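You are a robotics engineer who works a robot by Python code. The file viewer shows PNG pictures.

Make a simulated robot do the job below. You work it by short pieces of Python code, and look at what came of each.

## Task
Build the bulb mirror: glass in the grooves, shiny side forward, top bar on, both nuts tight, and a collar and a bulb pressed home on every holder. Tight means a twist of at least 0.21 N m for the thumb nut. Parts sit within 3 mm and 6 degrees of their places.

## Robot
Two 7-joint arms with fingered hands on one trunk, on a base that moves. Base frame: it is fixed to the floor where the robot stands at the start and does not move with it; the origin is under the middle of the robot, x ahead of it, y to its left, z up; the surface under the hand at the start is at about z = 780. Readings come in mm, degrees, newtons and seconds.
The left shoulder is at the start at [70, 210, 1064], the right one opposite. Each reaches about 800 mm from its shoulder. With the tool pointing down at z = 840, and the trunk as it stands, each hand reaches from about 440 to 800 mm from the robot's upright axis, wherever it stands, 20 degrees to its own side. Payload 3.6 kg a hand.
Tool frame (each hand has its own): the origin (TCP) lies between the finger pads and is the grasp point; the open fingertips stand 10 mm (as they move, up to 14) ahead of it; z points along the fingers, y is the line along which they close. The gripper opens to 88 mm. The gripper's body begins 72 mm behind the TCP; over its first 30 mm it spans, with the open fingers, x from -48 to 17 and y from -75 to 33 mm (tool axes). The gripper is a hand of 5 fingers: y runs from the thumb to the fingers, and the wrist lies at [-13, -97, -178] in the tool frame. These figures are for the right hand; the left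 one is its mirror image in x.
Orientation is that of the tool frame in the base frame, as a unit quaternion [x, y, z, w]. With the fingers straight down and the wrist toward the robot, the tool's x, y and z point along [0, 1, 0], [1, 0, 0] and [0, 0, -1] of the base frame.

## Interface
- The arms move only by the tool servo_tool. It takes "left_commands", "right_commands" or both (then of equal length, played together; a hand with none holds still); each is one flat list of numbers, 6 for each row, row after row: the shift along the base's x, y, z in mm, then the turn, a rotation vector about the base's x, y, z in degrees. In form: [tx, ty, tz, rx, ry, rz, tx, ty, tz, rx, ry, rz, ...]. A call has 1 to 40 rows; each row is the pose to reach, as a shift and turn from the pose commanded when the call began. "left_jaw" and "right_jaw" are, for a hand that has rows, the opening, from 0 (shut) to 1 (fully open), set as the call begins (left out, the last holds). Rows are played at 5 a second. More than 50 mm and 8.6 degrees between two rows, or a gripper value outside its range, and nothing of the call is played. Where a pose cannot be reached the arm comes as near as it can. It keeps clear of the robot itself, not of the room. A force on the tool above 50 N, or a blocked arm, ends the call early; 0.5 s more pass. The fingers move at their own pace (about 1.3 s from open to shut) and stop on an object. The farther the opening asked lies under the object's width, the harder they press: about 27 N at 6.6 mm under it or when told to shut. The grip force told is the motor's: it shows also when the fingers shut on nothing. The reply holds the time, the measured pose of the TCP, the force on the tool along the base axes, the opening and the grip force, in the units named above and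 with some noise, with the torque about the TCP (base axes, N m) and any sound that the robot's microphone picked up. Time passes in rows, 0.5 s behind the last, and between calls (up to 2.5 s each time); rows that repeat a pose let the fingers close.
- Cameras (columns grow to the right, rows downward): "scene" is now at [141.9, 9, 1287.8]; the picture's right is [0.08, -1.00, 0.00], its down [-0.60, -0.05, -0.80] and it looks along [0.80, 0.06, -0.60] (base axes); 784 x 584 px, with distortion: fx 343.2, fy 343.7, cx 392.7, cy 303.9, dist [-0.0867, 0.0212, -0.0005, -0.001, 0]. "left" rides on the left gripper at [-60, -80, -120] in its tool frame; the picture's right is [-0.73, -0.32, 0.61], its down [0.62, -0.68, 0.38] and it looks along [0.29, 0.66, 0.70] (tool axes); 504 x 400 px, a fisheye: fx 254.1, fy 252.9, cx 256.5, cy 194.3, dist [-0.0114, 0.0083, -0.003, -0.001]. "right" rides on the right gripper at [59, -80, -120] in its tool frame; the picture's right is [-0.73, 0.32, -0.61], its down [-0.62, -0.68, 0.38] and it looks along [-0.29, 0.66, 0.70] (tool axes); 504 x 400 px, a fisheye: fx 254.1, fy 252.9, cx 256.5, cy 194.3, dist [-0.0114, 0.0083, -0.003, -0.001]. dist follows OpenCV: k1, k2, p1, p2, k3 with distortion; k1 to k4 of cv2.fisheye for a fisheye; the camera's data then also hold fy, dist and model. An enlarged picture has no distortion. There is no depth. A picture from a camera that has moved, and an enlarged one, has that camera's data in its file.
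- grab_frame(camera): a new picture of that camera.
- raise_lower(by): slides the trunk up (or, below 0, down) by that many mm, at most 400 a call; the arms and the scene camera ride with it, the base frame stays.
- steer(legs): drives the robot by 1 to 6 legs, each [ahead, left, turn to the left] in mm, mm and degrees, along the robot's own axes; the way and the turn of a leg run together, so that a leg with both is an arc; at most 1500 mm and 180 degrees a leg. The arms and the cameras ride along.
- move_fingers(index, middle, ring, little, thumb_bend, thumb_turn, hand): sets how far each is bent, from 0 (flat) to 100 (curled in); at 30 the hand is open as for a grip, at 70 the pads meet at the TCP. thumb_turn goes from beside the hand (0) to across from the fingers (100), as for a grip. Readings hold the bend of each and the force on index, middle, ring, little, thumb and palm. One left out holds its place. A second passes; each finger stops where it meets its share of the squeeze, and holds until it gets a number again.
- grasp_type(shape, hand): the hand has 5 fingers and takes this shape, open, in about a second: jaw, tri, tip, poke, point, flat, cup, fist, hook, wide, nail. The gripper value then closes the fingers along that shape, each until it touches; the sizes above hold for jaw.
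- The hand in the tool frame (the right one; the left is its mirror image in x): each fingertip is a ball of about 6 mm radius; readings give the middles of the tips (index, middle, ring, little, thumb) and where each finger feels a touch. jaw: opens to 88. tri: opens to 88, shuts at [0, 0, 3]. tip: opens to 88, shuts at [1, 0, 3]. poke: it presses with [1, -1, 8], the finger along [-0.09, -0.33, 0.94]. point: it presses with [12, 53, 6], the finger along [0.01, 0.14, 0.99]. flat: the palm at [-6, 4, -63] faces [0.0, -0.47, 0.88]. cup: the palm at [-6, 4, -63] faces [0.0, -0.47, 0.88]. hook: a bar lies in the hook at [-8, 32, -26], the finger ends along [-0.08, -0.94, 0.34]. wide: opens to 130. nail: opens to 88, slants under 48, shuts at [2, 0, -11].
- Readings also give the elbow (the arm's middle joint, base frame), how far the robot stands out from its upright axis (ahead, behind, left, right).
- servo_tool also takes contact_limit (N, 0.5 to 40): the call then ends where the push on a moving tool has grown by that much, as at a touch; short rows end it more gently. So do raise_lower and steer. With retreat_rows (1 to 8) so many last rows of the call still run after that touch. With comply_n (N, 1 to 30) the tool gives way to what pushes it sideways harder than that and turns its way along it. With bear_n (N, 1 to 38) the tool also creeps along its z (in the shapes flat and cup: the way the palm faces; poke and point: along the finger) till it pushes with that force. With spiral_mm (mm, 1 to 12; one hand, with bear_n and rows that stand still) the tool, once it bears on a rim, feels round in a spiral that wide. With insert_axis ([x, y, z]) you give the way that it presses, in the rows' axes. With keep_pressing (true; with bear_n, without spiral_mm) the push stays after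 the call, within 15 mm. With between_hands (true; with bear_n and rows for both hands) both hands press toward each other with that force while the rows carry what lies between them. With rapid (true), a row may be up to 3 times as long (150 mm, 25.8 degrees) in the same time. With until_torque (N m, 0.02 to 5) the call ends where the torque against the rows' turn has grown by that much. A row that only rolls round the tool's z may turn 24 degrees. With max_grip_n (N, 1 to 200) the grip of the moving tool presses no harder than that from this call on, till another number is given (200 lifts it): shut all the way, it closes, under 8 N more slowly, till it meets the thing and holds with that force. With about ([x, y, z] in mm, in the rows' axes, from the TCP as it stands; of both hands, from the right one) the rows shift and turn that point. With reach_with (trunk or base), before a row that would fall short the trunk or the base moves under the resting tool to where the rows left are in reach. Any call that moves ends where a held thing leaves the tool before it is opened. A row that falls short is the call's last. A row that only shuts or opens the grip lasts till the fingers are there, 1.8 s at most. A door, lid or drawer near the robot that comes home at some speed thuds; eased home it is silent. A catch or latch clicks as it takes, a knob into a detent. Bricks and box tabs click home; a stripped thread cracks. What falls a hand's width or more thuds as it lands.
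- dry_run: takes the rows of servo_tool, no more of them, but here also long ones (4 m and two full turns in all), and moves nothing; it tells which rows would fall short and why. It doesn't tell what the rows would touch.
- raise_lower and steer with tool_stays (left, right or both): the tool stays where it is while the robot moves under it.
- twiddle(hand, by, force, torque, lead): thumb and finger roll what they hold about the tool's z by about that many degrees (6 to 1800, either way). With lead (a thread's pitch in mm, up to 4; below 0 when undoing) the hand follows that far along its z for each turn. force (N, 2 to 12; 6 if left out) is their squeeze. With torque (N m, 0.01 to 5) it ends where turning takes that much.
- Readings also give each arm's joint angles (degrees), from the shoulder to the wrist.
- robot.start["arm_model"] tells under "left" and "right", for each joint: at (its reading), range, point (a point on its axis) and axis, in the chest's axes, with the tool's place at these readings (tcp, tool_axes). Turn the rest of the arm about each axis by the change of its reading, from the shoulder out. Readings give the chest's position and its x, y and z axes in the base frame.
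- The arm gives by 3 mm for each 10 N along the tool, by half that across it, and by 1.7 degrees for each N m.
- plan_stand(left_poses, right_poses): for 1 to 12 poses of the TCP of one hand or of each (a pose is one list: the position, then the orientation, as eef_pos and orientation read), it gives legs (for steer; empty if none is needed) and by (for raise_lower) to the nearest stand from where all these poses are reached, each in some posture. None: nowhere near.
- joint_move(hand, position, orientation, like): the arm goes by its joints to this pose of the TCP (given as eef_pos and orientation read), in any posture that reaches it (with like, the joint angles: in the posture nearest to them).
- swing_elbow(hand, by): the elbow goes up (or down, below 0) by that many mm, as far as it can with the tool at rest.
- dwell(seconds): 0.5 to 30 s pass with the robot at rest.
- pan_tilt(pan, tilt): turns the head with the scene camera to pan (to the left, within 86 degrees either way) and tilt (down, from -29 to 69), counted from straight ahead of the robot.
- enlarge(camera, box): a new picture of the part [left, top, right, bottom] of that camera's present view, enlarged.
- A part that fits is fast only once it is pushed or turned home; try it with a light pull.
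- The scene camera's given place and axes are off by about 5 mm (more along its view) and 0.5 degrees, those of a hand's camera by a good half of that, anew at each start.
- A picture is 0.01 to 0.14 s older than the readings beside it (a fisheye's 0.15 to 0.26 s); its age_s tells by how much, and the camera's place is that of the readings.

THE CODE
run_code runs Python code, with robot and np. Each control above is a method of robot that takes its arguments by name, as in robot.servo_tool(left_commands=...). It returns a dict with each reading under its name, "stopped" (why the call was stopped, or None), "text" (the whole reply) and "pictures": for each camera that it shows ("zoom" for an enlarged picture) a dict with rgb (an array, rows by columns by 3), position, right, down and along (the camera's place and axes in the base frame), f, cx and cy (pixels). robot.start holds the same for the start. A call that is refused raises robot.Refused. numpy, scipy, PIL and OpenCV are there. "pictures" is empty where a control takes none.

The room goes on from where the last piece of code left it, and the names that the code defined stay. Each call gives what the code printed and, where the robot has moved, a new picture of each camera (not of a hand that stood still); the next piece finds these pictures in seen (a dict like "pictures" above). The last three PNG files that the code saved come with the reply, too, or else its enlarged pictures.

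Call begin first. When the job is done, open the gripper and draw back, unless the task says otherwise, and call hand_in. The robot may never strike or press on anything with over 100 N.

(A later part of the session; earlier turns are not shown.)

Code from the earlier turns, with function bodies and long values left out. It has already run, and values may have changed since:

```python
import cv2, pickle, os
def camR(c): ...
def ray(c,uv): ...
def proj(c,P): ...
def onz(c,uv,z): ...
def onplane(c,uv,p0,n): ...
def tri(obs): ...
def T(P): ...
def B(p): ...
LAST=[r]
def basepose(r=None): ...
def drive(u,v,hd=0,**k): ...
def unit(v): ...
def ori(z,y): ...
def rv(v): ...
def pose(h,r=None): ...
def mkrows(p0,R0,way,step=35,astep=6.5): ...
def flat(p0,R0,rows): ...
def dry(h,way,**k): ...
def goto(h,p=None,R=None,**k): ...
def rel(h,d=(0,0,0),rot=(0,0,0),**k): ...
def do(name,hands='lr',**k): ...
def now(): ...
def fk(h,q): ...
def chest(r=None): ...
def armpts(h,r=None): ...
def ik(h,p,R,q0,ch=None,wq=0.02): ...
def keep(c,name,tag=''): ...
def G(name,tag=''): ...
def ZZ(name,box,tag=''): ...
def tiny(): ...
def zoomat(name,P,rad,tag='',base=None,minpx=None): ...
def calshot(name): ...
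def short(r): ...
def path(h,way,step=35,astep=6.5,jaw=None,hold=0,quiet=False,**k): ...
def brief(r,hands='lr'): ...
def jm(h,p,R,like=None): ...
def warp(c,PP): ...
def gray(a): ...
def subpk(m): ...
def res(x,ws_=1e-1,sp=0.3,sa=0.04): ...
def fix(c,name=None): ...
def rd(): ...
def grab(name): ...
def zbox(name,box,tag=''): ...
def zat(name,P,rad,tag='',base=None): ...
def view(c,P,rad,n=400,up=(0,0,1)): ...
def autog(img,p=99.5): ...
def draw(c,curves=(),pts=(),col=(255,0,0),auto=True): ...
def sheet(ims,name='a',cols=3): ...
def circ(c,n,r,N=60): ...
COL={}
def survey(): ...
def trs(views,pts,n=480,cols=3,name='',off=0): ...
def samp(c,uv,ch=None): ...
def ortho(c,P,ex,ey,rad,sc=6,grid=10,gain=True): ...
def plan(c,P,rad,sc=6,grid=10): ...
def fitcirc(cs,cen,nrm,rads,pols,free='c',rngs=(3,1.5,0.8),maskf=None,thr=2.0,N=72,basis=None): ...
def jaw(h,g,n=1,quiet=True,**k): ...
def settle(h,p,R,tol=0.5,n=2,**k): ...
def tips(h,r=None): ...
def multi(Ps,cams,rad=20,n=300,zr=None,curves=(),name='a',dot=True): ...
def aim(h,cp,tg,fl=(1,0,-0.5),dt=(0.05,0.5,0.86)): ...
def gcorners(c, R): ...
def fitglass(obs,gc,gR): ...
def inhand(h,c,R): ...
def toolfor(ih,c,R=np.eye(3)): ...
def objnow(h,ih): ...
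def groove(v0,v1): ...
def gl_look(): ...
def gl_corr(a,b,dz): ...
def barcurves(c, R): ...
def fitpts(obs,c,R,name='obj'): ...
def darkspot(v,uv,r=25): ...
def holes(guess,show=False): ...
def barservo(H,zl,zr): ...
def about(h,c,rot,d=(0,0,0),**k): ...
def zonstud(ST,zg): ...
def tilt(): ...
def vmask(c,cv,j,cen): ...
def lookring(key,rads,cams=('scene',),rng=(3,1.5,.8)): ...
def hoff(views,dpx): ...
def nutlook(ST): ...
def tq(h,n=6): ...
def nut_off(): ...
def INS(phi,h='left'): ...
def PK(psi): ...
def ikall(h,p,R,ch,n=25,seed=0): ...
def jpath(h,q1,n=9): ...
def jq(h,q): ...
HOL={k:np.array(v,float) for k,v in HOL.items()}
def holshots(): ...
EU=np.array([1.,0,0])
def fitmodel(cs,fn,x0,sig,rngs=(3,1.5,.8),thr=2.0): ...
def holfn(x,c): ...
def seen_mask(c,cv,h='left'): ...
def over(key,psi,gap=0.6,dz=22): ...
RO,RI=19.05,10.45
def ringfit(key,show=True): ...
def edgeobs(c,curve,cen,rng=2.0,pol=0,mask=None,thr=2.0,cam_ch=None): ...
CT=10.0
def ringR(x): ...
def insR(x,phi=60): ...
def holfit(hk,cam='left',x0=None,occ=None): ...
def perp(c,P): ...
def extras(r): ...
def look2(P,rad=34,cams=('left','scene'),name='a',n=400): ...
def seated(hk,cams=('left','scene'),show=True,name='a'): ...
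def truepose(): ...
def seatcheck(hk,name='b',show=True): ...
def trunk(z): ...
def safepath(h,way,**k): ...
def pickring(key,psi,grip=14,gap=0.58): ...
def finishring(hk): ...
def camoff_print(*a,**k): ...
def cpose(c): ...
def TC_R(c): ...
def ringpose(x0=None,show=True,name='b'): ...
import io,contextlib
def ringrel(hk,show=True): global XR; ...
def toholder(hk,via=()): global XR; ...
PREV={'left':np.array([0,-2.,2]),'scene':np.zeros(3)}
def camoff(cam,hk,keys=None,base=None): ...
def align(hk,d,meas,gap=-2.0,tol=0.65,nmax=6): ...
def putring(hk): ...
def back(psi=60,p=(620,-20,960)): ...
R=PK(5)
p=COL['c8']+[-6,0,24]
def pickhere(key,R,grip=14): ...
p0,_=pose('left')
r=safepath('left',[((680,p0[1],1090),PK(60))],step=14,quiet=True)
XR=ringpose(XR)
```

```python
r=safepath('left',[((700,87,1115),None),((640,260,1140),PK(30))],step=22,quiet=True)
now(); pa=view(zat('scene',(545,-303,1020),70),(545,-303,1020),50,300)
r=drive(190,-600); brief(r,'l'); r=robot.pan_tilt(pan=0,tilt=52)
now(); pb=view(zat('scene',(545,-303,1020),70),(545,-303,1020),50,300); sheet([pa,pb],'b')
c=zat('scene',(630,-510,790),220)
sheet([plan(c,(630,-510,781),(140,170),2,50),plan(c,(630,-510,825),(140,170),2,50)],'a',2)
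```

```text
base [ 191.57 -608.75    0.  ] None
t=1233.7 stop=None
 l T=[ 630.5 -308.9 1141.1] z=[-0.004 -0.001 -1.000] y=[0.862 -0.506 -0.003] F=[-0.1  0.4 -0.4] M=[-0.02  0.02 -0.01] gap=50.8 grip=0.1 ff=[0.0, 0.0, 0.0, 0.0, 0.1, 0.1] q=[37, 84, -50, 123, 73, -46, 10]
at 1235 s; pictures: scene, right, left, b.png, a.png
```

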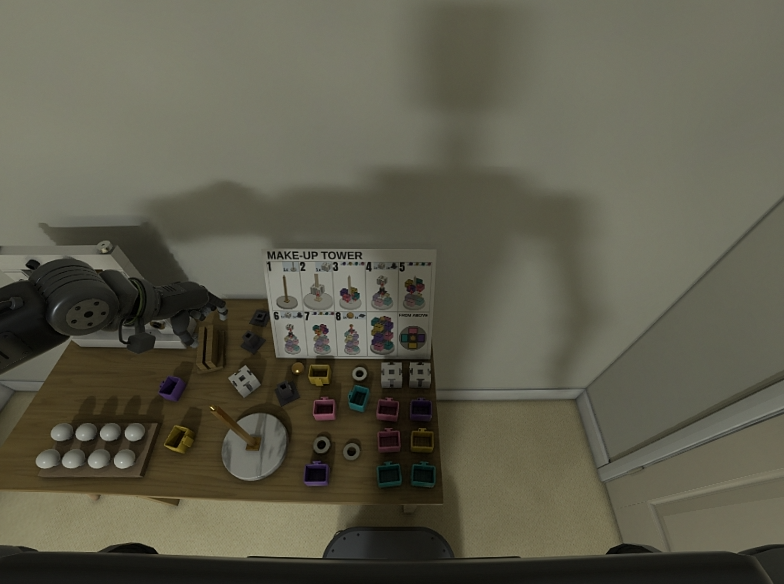

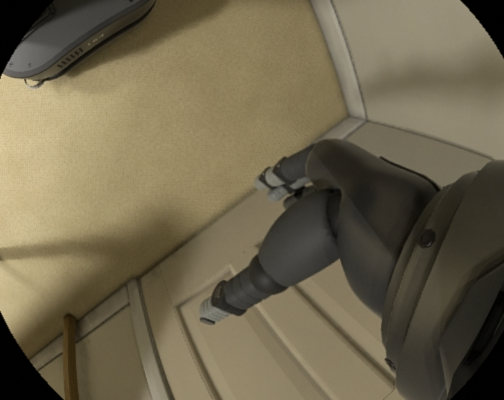

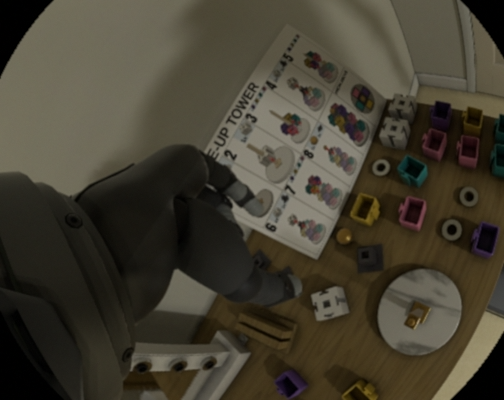

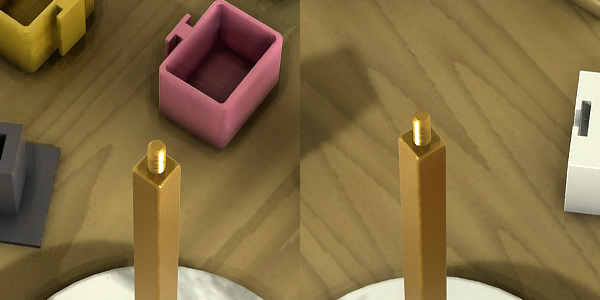

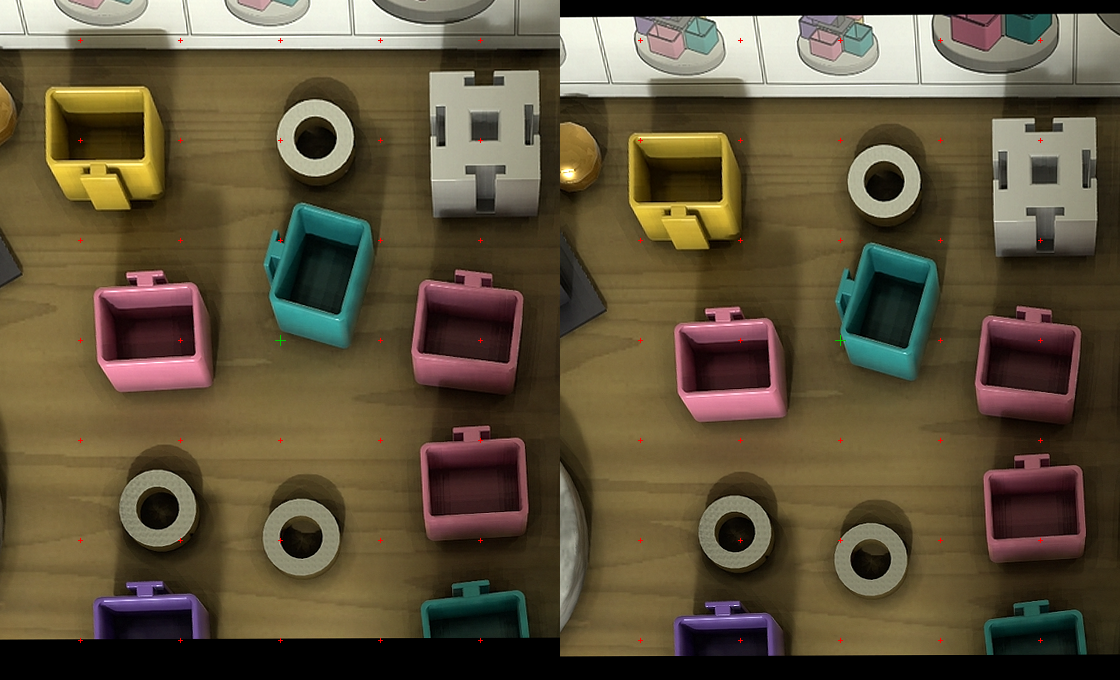

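```python
POLE,e=tri([(pa,(157,143)),(pb,(122,113))]); print(POLE,e)
def segd(a,b,c,d):
    A=a+(b-a)*np.linspace(0,1,30)[:,None]; Bq=c+(d-c)*np.linspace(0,1,30)[:,None]; return np.linalg.norm(A[:,None]-Bq[None],axis=2).min()
def poleclear(pts=None,tcp=None):
    if pts is None: pts,tcp=armpts('left')
    lo=np.array([POLE[0],POLE[1],800.]); return [round(float(x)) for x in (segd(pts[1],pts[3],lo,POLE)-65,segd(pts[3],pts[5],lo,POLE)-60,segd(pts[5],tcp,lo,POLE)-60)]
LAST[0]=robot.grasp_type(shape='tri',hand='left')
r=drive(190,-770)
r=safepath('left',[((560,-522,1080),PK(10))],step=20,quiet=True,jaw=0.58); brief(r,'l'); print(poleclear())
for key,psi in [('c6',10),('c5',45),('c7',45)]:
    for zc in (1400,1300):
        c,Rc=chest(); ch=(np.array([c[0],c[1],zc]),Rc)
        q,e,pts=ik('left',COL[key],PK(psi),np.array(LAST[0]['left_joint angles']),ch); print(key,zc,np.round(q),round(e,1),np.round(pts[3]),poleclear(pts,COL[key]))
```

```text
[ 537.67 -297.19 1041.22] [0.31 0.31]
base [ 189.38 -767.46    0.1 ] None
t=1240.6 stop=None
 l T=[ 561.8 -523.  1083. ] z=[0.008 -0.005 -1.000] y=[0.985 -0.170 0.008] F=[ 0.1 -0.3  0.8] M=[-0.02 -0.02  0.05] gap=50.8 grip=0.1 ff=[0.0, 0.0, 0.0, 0.1, 0.0, 0.0] q=[24, 80, -56, 141, 25, -57, 64]
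[311, 236, 170]
c6 1400 [ -0.  46. -56.  88. -17. -28.  73.] 0.0 [ 275. -354. 1171.] [234, 155, 157]
c6 1300 [  5.  62. -62. 112.  -7. -41.  74.] 0.0 [ 287. -301. 1134.] [202, 140, 157]
c5 1400 [ 27.  55. -89.  71.   1.  10.  50.] 0.0 [ 349. -323. 1224.] [199, 33, 33]
c5 1300 [  7.  69. -56.  97.  85. -15. -40.] 0.2 [ 292. -282. 1171.] [213, 34, 34]
c7 1400 [ 36.  12. -18.  14.  78. -39. -93.] 1.0 [ 462. -502. 1175.] [191, 121, 140]
c7 1300 [ 30.  37. -49.  65.  76. -39. -43.] 0.1 [ 405. -391. 1087.] [104, 61, 141]
at 1241 s; pictures: scene, right, left
```

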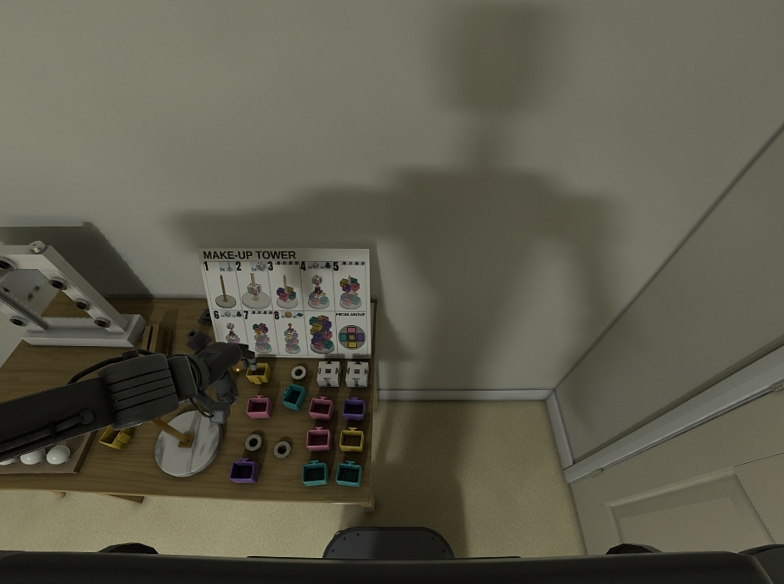

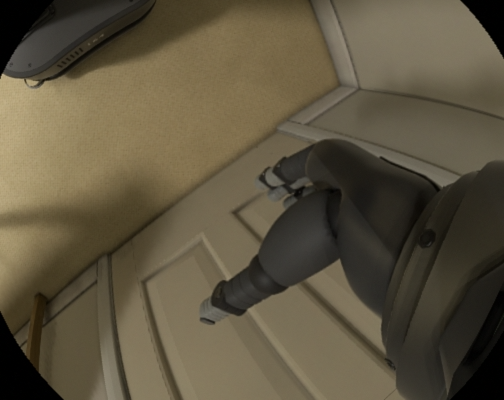

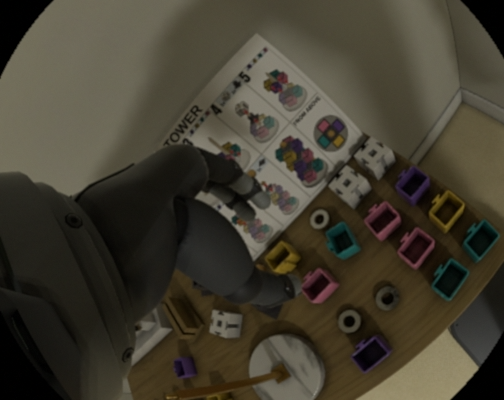

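```python
def descend(key,psi,stages=(180,110,60)):
    R=PK(psi)
    for h in stages:
        safepath('left',[(COL[key]+[0,0,h],R)],step=15,quiet=True); pc=poleclear()
        if min(pc)<20: raise RuntimeError('pole %s'%pc)
    r=path('left',[(COL[key]+[0,0,22],R)],step=4,contact_limit=3,hold=2,quiet=True)
    print('pole',poleclear(),LAST[0]['left_joint angles'])
    if r['stopped']: raise RuntimeError('touch')
    return R
R=descend('c6',10); XR=pickhere('c6',R)
```

```text
pole [228, 150, 158] [4.0, 51.9, -63.3, 95.6, -17.0, -32.9, 78.8]
c6 seen [ 529.43 -520.48  790.  ] vs [ 528.99 -521.57  791.21] (0.06, 116, 119)
c6 seen [ 529.14 -520.72  788.86] vs [ 528.99 -521.57  791.21] (0.08, 118, 122)
c6 seen [ 529.64 -520.7   790.53] vs [ 528.99 -521.57  791.21] (0.08, 111, 119)
left to centre [-1.3   0.65 -0.  ]
touch [ 528.93 -520.15  790.  ] [ 1.04 -0.02  1.1 ] [None, [9.8, 30.5, 10.5], None, None, None]
t=1261.8 stop=None
 l T=[ 530.5 -521.8  821.6] z=[0.002 0.004 -1.000] y=[0.985 -0.173 0.002] F=[-0.7 -0.1 -0.2] M=[0.03 0.   0.  ] gap=28.5 grip=14.1 ff=[6.8, 7.4, 0.0, 0.0, 13.7, 0.0] q=[5, 53, -65, 97, -16, -34, 79]
 {'left_mean force': [0.17, -0.28, -0.31], 'left_touch': [[-5.7, 17.2, 3.0], [6.2, 16.9, 3.4], None, None, [-0.3, -19.4, 2.2]], 'right_mean force': [-0.23, 0.07, -0.12]}
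ring in tool [ 1.19 -1.84  0.26] tilt deg [-2.17 -0.33] (0.08, 103, 111)
at 1262 s; pictures: scene, left, a.png, b.png
```

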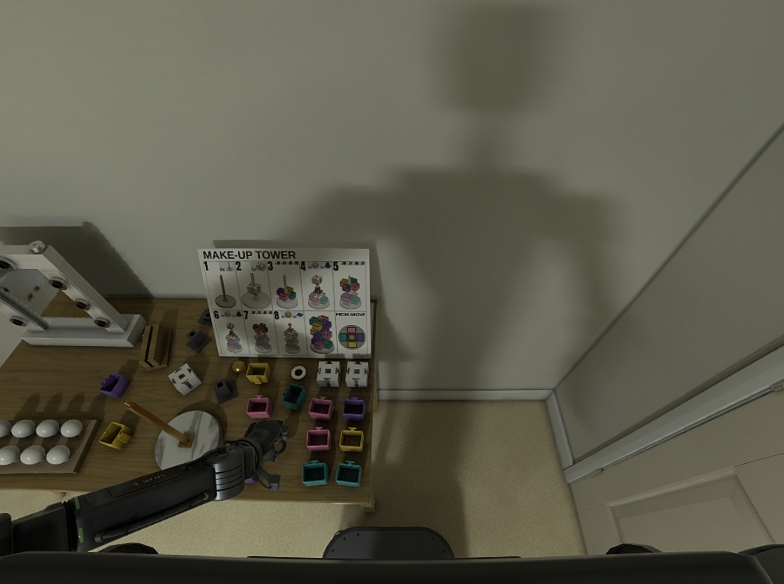

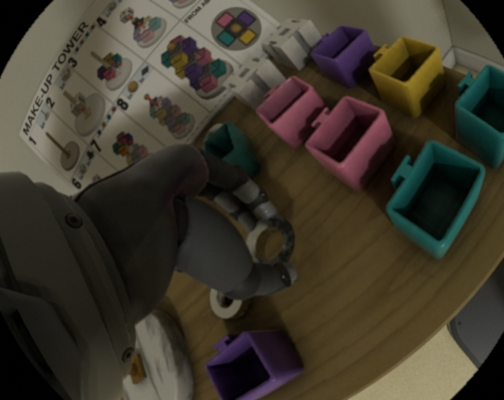

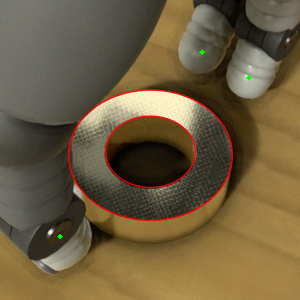

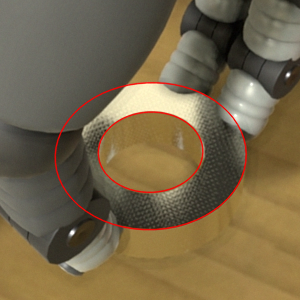

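```python
import time,inspect
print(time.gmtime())
print(pose('l'))
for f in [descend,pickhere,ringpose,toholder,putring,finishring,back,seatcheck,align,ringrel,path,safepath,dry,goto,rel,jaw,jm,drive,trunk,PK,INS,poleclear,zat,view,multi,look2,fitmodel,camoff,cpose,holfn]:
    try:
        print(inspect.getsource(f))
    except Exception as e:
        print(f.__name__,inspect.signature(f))
print(XR)
```

```text
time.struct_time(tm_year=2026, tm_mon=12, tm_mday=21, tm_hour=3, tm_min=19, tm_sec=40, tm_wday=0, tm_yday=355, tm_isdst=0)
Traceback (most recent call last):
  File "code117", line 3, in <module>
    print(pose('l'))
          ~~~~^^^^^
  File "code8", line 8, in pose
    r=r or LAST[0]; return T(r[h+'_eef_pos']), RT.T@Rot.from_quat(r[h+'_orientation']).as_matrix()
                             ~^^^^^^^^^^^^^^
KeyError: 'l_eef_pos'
at 1262 s; pictures: none, as the robot has not moved
```

```python
print(pose('left'))
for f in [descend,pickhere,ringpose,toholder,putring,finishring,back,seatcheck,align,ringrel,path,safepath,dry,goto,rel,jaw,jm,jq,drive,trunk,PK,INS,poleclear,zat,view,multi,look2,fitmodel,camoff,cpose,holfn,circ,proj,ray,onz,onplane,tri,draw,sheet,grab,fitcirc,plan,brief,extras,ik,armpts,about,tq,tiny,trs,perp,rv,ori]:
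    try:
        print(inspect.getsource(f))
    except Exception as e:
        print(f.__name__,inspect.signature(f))
print(XR)
```

```text
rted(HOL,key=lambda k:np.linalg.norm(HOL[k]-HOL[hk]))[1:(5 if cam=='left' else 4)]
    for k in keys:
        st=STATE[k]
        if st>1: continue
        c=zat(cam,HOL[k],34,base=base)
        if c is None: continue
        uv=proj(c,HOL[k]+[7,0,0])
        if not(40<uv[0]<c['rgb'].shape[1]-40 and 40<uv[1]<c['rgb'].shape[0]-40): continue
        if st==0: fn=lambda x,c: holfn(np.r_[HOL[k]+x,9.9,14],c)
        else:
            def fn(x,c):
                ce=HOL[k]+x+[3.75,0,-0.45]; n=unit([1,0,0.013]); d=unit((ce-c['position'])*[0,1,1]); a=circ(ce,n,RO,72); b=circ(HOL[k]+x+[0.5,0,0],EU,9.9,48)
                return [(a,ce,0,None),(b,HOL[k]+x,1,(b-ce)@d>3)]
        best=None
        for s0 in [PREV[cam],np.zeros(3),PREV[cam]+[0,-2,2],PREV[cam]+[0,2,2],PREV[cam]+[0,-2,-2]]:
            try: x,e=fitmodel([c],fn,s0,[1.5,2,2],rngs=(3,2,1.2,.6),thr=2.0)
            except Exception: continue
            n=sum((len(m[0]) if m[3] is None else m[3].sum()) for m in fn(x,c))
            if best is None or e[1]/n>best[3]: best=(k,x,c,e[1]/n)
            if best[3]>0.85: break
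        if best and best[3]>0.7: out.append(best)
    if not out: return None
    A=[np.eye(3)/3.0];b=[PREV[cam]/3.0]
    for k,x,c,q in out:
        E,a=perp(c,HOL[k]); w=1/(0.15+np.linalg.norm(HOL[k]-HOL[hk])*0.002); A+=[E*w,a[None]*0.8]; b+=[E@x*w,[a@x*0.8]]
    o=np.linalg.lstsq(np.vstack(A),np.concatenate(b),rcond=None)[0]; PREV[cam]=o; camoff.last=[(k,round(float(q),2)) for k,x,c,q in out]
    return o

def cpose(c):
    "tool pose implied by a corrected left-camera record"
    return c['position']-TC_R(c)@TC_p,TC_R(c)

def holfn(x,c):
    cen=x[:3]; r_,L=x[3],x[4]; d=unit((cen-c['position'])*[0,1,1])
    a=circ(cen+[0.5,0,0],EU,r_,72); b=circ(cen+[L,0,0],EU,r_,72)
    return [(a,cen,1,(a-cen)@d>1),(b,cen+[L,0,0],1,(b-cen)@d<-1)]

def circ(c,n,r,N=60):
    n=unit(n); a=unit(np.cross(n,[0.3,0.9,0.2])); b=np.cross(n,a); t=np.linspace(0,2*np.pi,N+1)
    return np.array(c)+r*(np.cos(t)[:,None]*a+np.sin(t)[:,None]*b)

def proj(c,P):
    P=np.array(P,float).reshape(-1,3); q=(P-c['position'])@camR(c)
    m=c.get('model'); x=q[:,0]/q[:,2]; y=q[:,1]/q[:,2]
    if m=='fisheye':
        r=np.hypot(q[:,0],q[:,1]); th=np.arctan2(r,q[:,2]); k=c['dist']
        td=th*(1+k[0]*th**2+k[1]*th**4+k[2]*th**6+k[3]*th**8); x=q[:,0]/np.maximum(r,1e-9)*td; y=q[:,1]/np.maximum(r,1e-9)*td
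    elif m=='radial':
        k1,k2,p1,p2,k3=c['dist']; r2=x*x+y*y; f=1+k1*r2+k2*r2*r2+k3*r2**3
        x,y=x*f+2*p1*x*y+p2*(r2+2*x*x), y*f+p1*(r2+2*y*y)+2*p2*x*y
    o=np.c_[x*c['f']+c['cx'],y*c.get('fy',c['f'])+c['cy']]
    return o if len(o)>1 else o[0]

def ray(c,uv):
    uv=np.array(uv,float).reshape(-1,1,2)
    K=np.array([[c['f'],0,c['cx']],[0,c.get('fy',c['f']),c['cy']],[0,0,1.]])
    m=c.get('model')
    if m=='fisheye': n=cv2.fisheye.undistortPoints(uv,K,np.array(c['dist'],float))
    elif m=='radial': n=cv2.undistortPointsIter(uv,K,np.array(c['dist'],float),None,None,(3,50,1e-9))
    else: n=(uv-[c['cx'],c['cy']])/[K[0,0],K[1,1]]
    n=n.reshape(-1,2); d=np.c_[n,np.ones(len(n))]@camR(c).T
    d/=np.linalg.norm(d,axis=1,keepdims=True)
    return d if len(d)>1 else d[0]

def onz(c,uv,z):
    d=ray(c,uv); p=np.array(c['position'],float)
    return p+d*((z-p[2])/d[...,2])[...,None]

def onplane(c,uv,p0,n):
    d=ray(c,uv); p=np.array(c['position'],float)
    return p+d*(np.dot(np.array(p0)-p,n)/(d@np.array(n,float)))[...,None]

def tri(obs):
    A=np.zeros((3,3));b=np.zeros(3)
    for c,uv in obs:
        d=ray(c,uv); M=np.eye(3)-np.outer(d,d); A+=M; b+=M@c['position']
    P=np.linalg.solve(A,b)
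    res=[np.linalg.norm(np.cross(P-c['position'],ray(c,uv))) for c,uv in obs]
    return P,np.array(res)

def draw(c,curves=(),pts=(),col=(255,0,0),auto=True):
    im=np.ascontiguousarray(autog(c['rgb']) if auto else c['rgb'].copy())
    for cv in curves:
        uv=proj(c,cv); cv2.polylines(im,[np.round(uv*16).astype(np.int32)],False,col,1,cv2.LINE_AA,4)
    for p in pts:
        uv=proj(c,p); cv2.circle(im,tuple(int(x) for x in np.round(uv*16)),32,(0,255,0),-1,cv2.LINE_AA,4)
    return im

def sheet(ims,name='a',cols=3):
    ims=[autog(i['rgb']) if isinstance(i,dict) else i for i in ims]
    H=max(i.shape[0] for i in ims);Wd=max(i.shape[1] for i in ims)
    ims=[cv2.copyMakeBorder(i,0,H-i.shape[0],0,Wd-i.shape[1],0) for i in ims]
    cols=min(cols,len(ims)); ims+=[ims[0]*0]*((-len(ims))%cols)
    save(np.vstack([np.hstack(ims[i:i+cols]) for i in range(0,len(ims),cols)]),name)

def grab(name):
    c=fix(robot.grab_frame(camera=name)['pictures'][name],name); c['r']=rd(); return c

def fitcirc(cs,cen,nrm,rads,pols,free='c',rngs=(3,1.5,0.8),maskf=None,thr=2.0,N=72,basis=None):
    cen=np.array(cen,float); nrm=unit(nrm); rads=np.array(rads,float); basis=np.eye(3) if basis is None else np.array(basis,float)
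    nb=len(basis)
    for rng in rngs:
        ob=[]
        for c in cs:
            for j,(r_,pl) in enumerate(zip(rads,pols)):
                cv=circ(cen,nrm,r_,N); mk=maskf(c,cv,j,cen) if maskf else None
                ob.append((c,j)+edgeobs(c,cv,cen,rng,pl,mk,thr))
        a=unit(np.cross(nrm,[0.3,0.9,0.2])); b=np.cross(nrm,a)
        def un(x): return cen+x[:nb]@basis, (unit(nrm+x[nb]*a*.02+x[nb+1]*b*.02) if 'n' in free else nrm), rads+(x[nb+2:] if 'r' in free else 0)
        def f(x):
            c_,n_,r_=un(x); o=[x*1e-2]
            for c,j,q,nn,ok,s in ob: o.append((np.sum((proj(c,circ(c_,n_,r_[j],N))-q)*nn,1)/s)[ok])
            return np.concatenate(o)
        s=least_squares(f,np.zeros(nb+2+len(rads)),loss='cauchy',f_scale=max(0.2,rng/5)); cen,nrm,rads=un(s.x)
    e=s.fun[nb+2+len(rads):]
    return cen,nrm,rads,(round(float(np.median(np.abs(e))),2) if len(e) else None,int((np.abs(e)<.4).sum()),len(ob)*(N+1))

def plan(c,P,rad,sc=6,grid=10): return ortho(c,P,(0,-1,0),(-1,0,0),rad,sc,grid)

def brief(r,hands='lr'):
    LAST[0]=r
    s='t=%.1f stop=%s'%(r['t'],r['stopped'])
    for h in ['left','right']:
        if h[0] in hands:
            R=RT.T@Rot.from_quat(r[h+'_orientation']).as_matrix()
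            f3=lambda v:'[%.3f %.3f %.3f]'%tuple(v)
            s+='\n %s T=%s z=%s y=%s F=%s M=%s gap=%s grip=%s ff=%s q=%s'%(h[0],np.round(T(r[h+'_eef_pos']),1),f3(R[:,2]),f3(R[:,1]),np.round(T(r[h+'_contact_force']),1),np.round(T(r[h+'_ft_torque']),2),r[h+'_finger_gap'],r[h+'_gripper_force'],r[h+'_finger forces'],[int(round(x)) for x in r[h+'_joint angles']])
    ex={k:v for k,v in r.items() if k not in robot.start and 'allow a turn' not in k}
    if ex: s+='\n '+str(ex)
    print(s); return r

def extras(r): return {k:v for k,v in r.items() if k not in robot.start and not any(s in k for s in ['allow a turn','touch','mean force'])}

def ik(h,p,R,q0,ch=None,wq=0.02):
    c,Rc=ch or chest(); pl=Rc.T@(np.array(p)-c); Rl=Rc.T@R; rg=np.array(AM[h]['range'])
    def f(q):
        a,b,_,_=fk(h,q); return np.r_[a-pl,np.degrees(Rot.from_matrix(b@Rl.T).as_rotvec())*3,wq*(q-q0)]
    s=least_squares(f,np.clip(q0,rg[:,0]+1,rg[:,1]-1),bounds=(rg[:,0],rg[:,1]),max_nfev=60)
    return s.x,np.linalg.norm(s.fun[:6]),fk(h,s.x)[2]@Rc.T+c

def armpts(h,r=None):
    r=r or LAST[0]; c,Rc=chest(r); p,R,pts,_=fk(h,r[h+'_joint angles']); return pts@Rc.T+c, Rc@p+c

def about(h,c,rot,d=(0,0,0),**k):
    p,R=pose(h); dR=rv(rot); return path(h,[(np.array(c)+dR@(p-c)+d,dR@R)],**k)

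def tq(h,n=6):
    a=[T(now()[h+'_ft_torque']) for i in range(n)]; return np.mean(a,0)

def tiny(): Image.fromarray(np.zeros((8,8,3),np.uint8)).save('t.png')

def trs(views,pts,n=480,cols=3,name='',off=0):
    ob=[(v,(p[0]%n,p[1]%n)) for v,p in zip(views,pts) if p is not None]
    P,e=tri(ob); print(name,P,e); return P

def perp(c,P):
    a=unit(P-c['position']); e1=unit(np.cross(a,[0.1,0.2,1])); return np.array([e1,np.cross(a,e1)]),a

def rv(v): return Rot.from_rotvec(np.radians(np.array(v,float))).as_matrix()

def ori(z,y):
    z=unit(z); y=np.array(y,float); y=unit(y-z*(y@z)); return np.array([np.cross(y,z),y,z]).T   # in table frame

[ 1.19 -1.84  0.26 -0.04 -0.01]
at 1262 s; pictures: none, as the robot has not moved
```

```python
print(pose('left'))
```

```text
(array([ 530.5 , -521.81,  821.6 ]), array([[ 0.17,  0.98,  0.  ],
       [ 0.98, -0.17,  0.  ],
       [ 0.  ,  0.  , -1.  ]]))
at 1262 s; pictures: none, as the robot has not moved
```

```python
brief(now(),'l'); print(chest()[0], basepose())
p,R=pose('left')
for way in [[((560,-522,900),R)],[((610,-515,1010),R)],[((640,-500,1130),PK(30))]]:
    safepath('left',way,step=18,quiet=True); print(pose('left')[0],poleclear(),LAST[0]['left_joint angles'])
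XR=ringpose(XR)
```

```text
t=1262.3 stop=None
 l T=[ 530.4 -521.7  821.5] z=[0.002 0.004 -1.000] y=[0.985 -0.173 0.002] F=[-0.6 -0.2 -0.4] M=[ 0.02 -0.01  0.  ] gap=28.5 grip=14.2 ff=[6.8, 7.5, 0.0, 0.0, 13.6, 0.1] q=[5, 53, -65, 97, -16, -34, 79]
 {'left_mean force': [0.21, 0.02, -0.34], 'left_touch': [[-6.1, 16.0, 2.8], [6.1, 17.3, 3.2], None, None, [0.2, -20.1, 2.3]], 'right_mean force': [0.14, 0.24, -0.09]}
[ 193.06 -768.75 1395.7 ] [ 189.38 -767.46    0.1 ]
[ 558.39 -521.68  899.  ] [234, 140, 149] [12.3, 61.4, -64.9, 111.5, -1.3, -41.6, 70.9]
[ 609.08 -515.04 1011.1 ] [256, 171, 154] [27.7, 69.6, -63.3, 122.9, 23.1, -49.6, 58.7]
[ 642.01 -498.98 1132.3 ] [304, 237, 185] [44.8, 78.1, -58.1, 123.3, 65.4, -48.2, 17.8]
ring in tool [ 1.72 -2.12 -0.12] tilt deg [-1.75 -1.07] (0.1, 86, 103)
at 1268 s; pictures: scene, left, b.png
```

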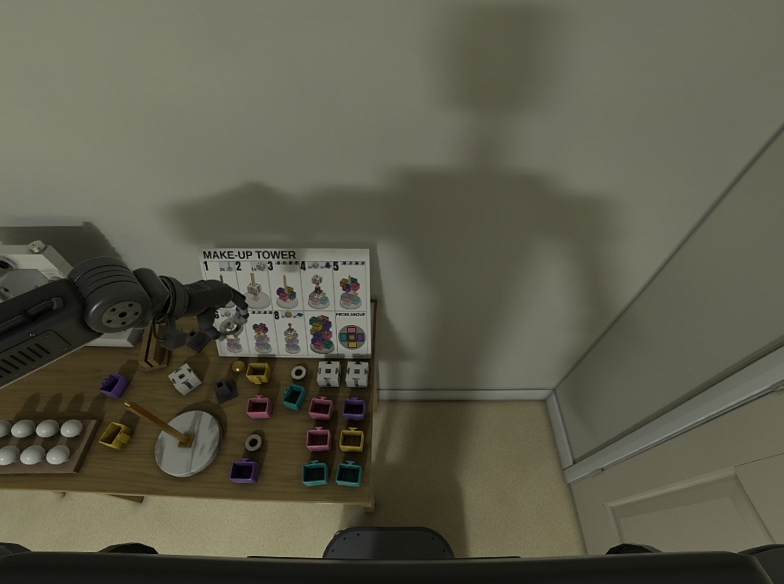

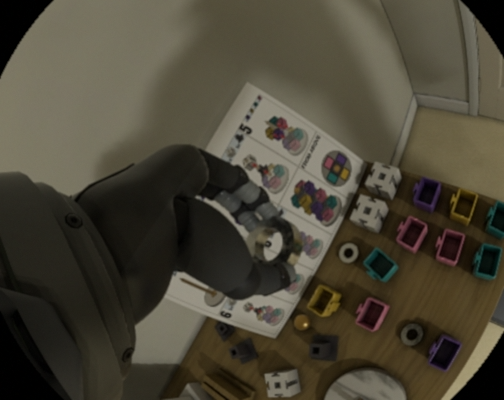

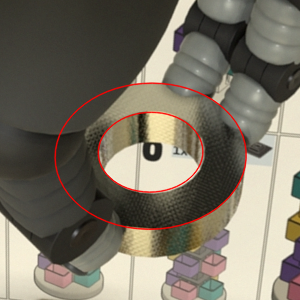

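```python
safepath('left',[((650,-600,1140),PK(60))],step=18,quiet=True)
pts,tcp=armpts('left'); print(np.round(pts),tcp,LAST[0]['left_joint angles'])
assert pts[:,2].min()>1130
r=drive(200,50); brief(r,'l')
r=robot.pan_tilt(pan=0,tilt=45); LAST[0]=r; print(chest()[0])
```

```text
[[ 261. -628. 1398.]
 [ 260. -560. 1398.]
 [ 295. -479. 1372.]
 [ 403. -302. 1308.]
 [ 483. -357. 1304.]
 [ 608. -510. 1315.]
 [ 625. -539. 1271.]] [ 646.74 -600.74 1137.16] [53.1, 61.5, -61.9, 117.4, 79.1, -56.3, -10.6]
base [201.06  34.89   0.3 ] None
t=1274.7 stop=None
 l T=[ 656.7  208.3 1136.3] z=[0.004 0.000 -1.000] y=[0.498 -0.867 0.002] F=[-0.3 -0.1  0.2] M=[ 0.03 -0.03  0.  ] gap=28.5 grip=14.0 ff=[6.6, 7.5, 0.0, 0.0, 13.7, 0.0] q=[53, 61, -62, 117, 79, -56, -11]
 {'left_touch': [[-6.5, 16.0, 3.0], [6.9, 16.7, 3.0], None, None, [-0.5, -19.6, 1.8]]}
[ 203.2    39.56 1397.4 ]
at 1276 s; pictures: scene, right, left
```

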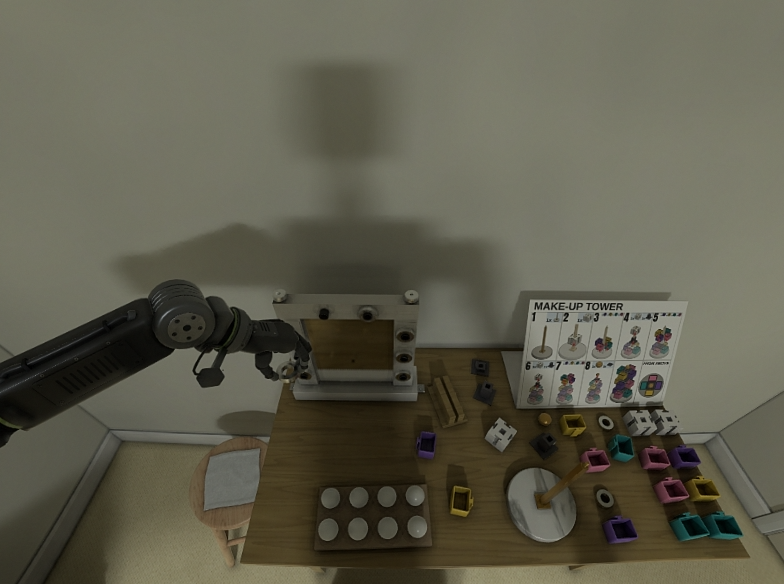

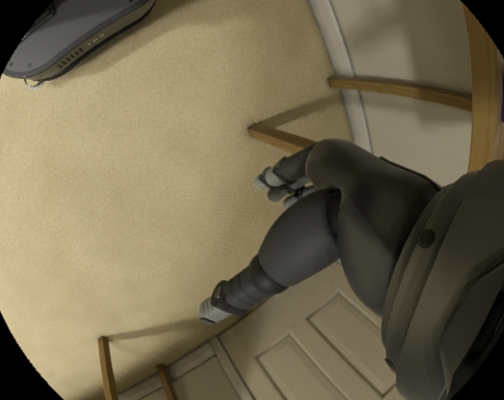

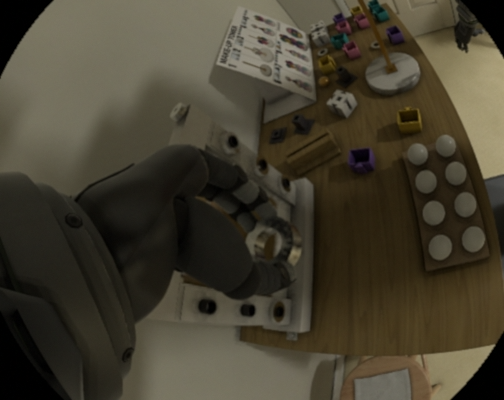

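```python
safepath('left',[((680,177,1100),PK(60))],step=18,quiet=True)
toholder('TL',via=[((682,177,1100),None)])
d,n=ringrel('TL')
```

```text
t=1284.0 stop=None
 l T=[ 782.9  174.6 1100.9] z=[1.000 -0.027 0.009] y=[-0.019 -0.870 -0.493] F=[ 0.8 -0.7  0.1] M=[-0.04  0.01  0.  ] gap=28.7 grip=14.1 ff=[5.0, 8.7, 0.1, 0.1, 13.3, 0.0] q=[41, 50, -72, 104, -18, -18, -37]
 {'left_mean force': [0.35, 0.32, -0.19], 'left_touch': [[-5.6, 15.4, 2.7], [7.2, 17.0, 2.4], None, None, [1.3, -18.7, 2.0]], 'right_mean force': [0.02, 0.07, -0.09]}
  gap [-25.74  11.19  -0.09] axis [5.3 9.9] fit 65 51 res 0.0 refs True True
at 1285 s; pictures: scene, left, a.png
```

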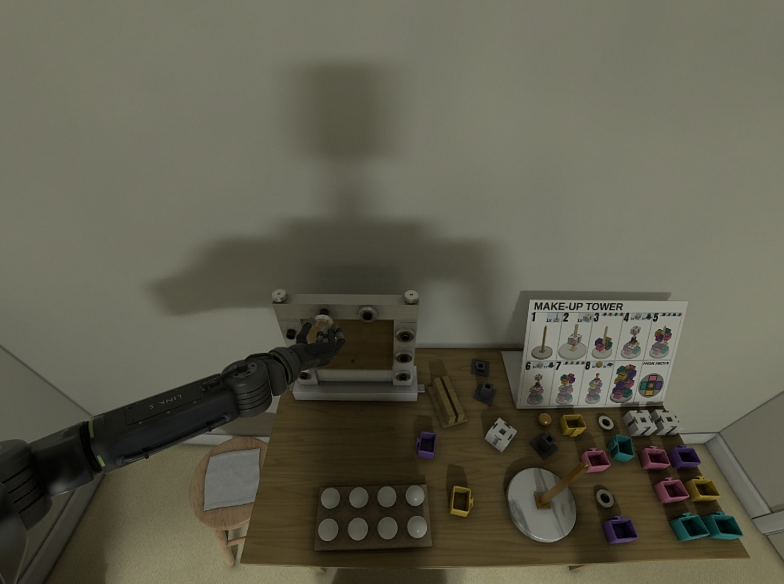

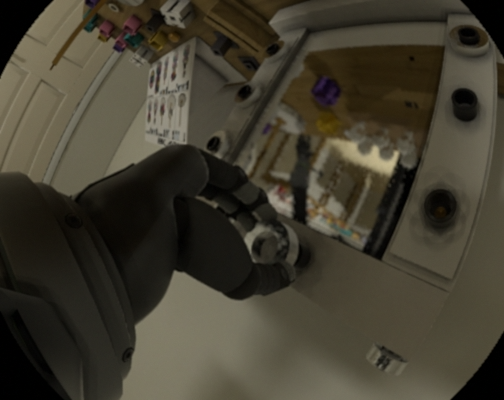

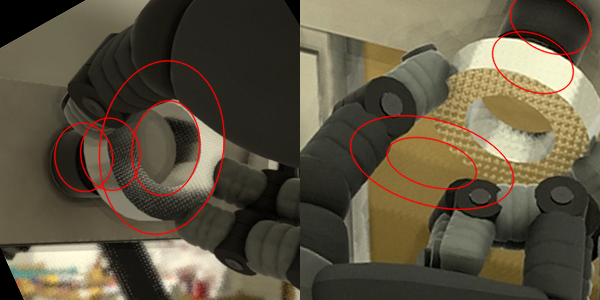

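```python
print(XR)
res=[]
for s in [[1.7,-2.1,-0.1,-.03,-.02],[0,0,0,0,0],[2,-1,1,0,0],[1,-2,2,0,0],[3,-3,0,0,0]]:
    x=ringpose(np.array(s,float),show=False); res.append((ringpose.last[3],x)); print(x,ringpose.last[3])
XR=max(res,key=lambda a:a[0][1])[1]
d,n=ringrel('TL')
```

```text
[ -3.44 -10.92 -14.13   0.08  -0.19]
[ -3.47 -10.95 -14.24   0.07  -0.18] (0.19, 67, 81)
[-0.78 -2.92 -4.05 -0.01 -0.02] (0.11, 56, 69)
[-1.03 -3.24 -4.41 -0.04 -0.1 ] (0.13, 58, 73)
[-2.39 -5.44 -4.29  0.06 -0.03] (0.13, 62, 75)
[-0.79 -2.95 -4.23  0.01 -0.04] (0.11, 63, 69)
  gap [-31.13  16.18  -1.41] axis [8.8 9.2] fit 66 40 res 0.0 refs True True
at 1285 s; pictures: scene, a.png
```

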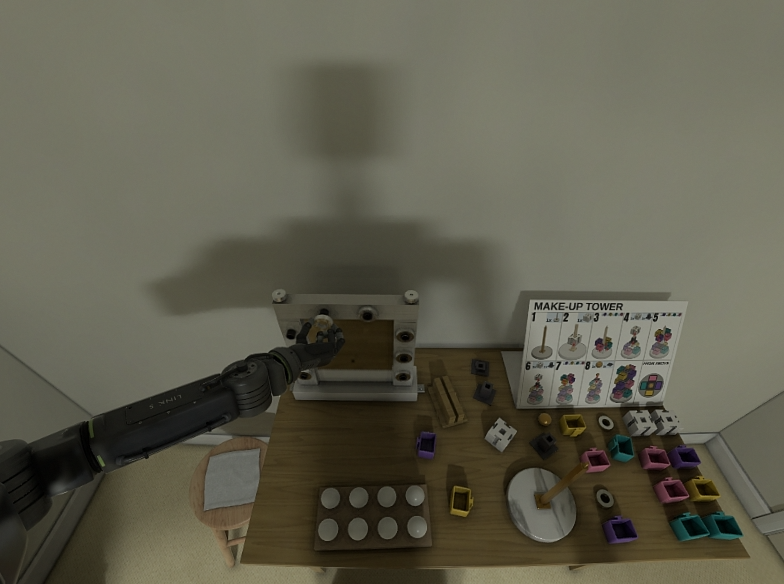

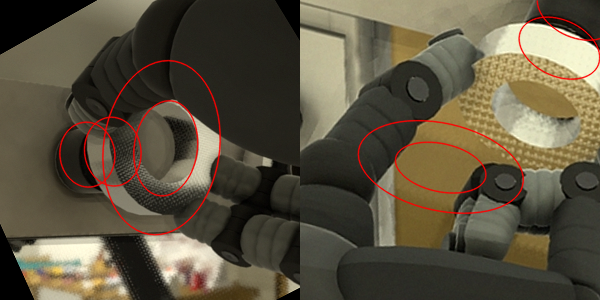

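```python
XR=np.array([1.72,-2.12,-0.12,-.03,-.02])
def ringrel2(hk,show=True):
    global XR
    now(); gl=grab('left'); p,R=cpose(gl); cl=zat('left',p,42,base=gl)
    with contextlib.redirect_stdout(io.StringIO()): ol=camoff('left',hk); os_=camoff('scene',hk)
    refs=(ol is not None,os_ is not None)
    ol=PREV['left'] if ol is None else ol; os_=PREV['scene'] if os_ is None else os_
    cs=zat('scene',p-ol+os_,40)
    def un(x): return p+R@x[:3],R@unit([x[3],x[4],1])
    def fn(x,c):
        ce,n=un(x)
        if c['cam']=='scene': ce=ce-ol+os_+x[5:8]
        a=circ(ce,n,RO,90); b=circ(ce,n,RI,60); f=circ(ce+n*CT,n,RO,90); v=unit(ce-c['position']); d=unit(v-n*(v@n))
        m=((a-p)@R)@[0.75,-0.66,0]<7 if c['cam']=='left' else np.ones(len(a),bool)
        return [(a,ce,0,m),(b,ce,0,None),(f,ce+n*CT,0,m&((f-ce)@(-d)<-6))]
    best=None
    for ds in [(0,0,0),(0,1.5,0),(0,-1.5,0),(0,0,1.5),(0,0,-1.5)]:
        x,e=fitmodel([cl,cs],fn,np.r_[XR,ds],[.8,.8,.5,.03,.03,1,1,1],rngs=(2,1.4,1,.6),thr=1.2)
        sc=e[1]-3*np.linalg.norm(x[:3]-XR[:3])**2
        if best is None or sc>best[2]: best=(x,e,sc)
    x,e,_=best; ce,n=un(x)
    A=[];b=[]
    E,a=perp(cl,ce); rl=ce-ol; A+=[E*4,a[None]*1.0]; b+=[E@rl*4,[a@rl]]
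    E,a=perp(cs,ce); rs=ce-ol+x[5:8]; A+=[E*4]; b+=[E@rs*4]
    A=np.vstack(A);b=np.concatenate(b); c3=np.linalg.lstsq(A,b,rcond=None)[0]
    XR=0.5*XR+0.5*x[:5]
    d=c3+CT*n-HOL[hk]; print('  gap',d,'axis',np.round(np.degrees(n[1:]),1),'x',x,'fit',e,'res',round(float(np.abs(A@c3-b).max()),1),'refs',refs)
    if show:
        hc=lambda o:[circ(HOL[hk]+o+[.5,0,0],EU,9.9),circ(HOL[hk]+o+[14,0,0],EU,9.9)]
        sheet([draw(view(cl,ce+[6,0,0],34,400),[m[0] for m in fn(x,cl)]+hc(ol)),draw(view(cs,ce-ol+os_+[6,0,0],34,400),[m[0] for m in fn(x,cs)]+hc(os_))],'a')
    return d,n
d,n=ringrel2('TL')
```

```text
gap [-10.49  -1.15  -1.3 ] axis [-0.2 -1.2] x [ 1.91 -2.6  -0.1  -0.04 -0.01 -0.15 -1.84  1.72] fit (0.13, 205, 228) res 1.8 refs (True, True)
at 1286 s; pictures: scene, a.png
```

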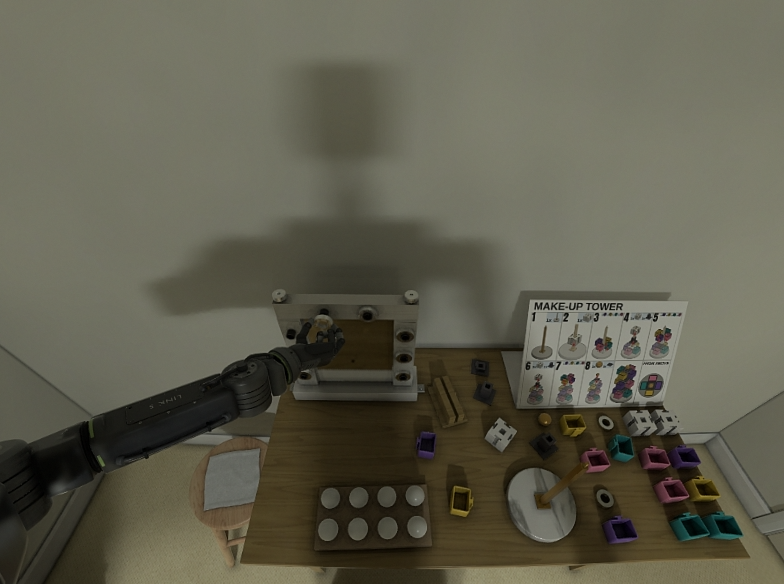

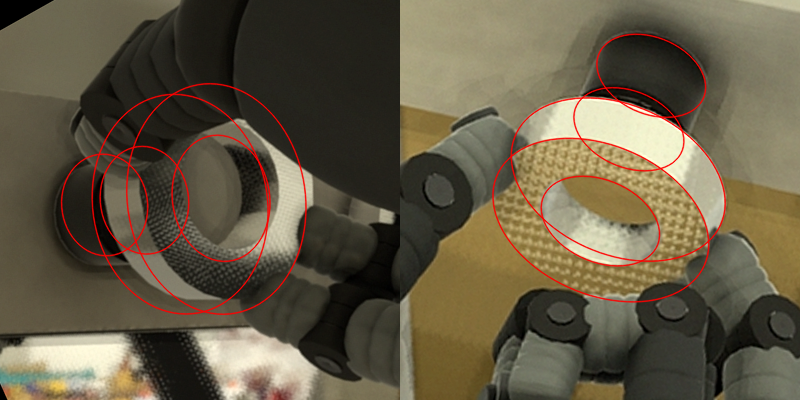

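```python
gl=grab('left'); p,R=cpose(gl); cl=zat('left',p,42,base=gl); print(p,pose('left')[0],cl['rgb'].shape,cl['f'],cl['cx'],cl['cy'],cl.get('age_s'))
ce=p+R@XR[:3]; n=R@unit([XR[3],XR[4],1])
sheet([autog(cl['rgb']),draw(cl,[circ(ce,n,RO),circ(ce,n,RI)])],'a'); print(RO,RI,CT,LAST[0]['left_finger_gap'])
```

```text
[ 784.53  174.54 1101.95] [ 783.06  174.57 1100.7 ] (504, 504, 3) 848.0 205.0 77.6 0.216
19.05 10.45 10.0 28.7
at 1286 s; pictures: a.png
```

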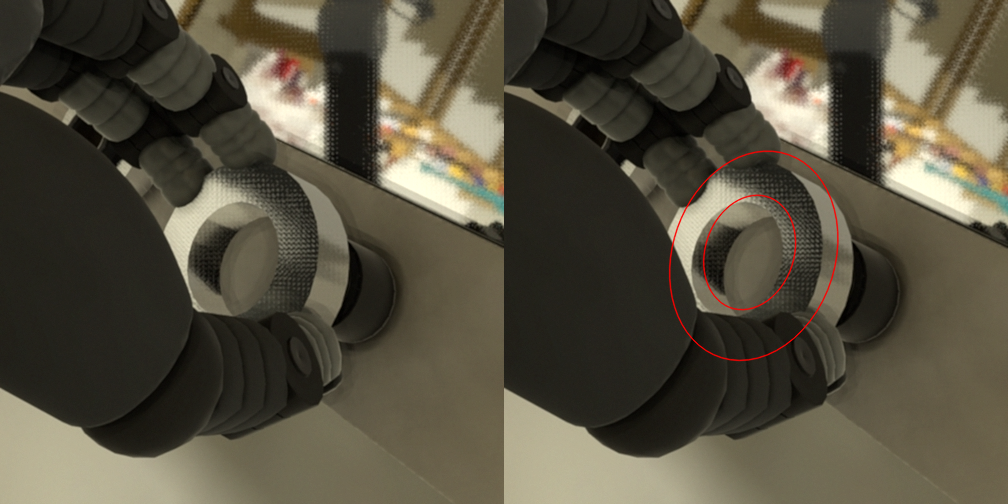

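```python
def edgemap(c,pxmm):
    g=np.log(cv2.GaussianBlur(c['rgb'].astype(np.float32),(0,0),max(1.0,pxmm*0.35))+12).mean(2)
    return cv2.Sobel(g,cv2.CV_32F,1,0,ksize=3),cv2.Sobel(g,cv2.CV_32F,0,1,ksize=3)
def coarse(c,curves,cen,rng=5,st=0.5):
    "best sideways shift (3-vector) of the curves [(pts,mask)] in picture c"
    E,a=perp(c,cen); pxmm=np.linalg.norm(proj(c,cen+E[0])-proj(c,cen)); gx,gy=edgemap(c,pxmm)
    J=np.array([proj(c,cen+e)-proj(c,cen) for e in E]); UV=[];NN=[]
    for cv_,m in curves:
        uv=proj(c,cv_); t=np.gradient(uv,axis=0); nn=np.c_[t[:,1],-t[:,0]]; nn/=np.linalg.norm(nn,axis=1,keepdims=True)
        m=np.ones(len(uv),bool) if m is None else m; UV.append(uv[m]); NN.append(nn[m])
    UV=np.vstack(UV);NN=np.vstack(NN); g=np.arange(-rng,rng+.01,st); S=np.array([(i,j) for i in g for j in g])
    P=(UV[None]+(S@J)[:,None]).astype(np.float32)
    ax=cv2.remap(gx,P[...,0],P[...,1],cv2.INTER_LINEAR); ay=cv2.remap(gy,P[...,0],P[...,1],cv2.INTER_LINEAR)
    mag=np.hypot(ax,ay); al=np.abs(ax*NN[:,0]+ay*NN[:,1])/(mag+1e-6)
    sc=(np.minimum(mag*pxmm,0.8)*al**8).mean(1); i=sc.argmax(); return S[i]@E,sc[i]
def ringleft(x0,show=False):
    gl=grab('left'); p,R=cpose(gl); c=zat('left',p,42,base=gl)
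    def un(x): return p+R@x[:3],R@unit([x[3],x[4],1])
    def fn(x,c):
        ce,n=un(x); a=circ(ce,n,RO,90); b=circ(ce,n,RI,60); f=circ(ce+n*CT,n,RO,90); v=unit(ce-c['position']); d=unit(v-n*(v@n))
        m=((a-p)@R)@[0.75,-0.66,0]<7
        return [(a,ce,0,m),(b,ce,0,None),(f,ce+n*CT,0,m&((f-ce)@d<-6))]
    x0=np.array(x0,float); s,q=coarse(c,[(m[0],m[3]) for m in fn(x0,c)],un(x0)[0]); s=R.T@s; v=R.T@unit(p-c['position']); s-=v*s[2]/v[2]
    x0[:3]+=s
    x,e=fitmodel([c],fn,x0,[2,2,.35,.03,.03],rngs=(1.2,.8,.6),thr=1.2); ce,n=un(x)
    if show: print('ring in tool',x[:3],'tilt',np.degrees(x[3:]),e); sheet([draw(view(c,ce,30,300),[m[0] for m in fn(x,c)])],'b')
    return x,ce,n,c,e
def ringpose(x0=None,show=True,name='b'):
    x0=np.zeros(5) if x0 is None else np.r_[x0[:2],np.clip(x0[2],-1.5,1.5),np.clip(x0[3:],-.06,.06)]
    x,ce,n,c,e=ringleft(x0,show); ringpose.last=(ce,n,c,e); return x
XR=np.array([1.72,-2.12,-0.12,-.03,-.02]); XR=ringpose(XR)
d,n=ringrel('TL')
```

```text
ring in tool [ 5.05 -1.81  0.27] tilt [-2.22 -0.68] (0.1, 110, 115)
  gap [-12.2   -1.65   0.76] axis [ 0.2 -1.1] fit 116 117 res 1.0 refs True True
at 1286 s; pictures: scene, b.png, a.png
```

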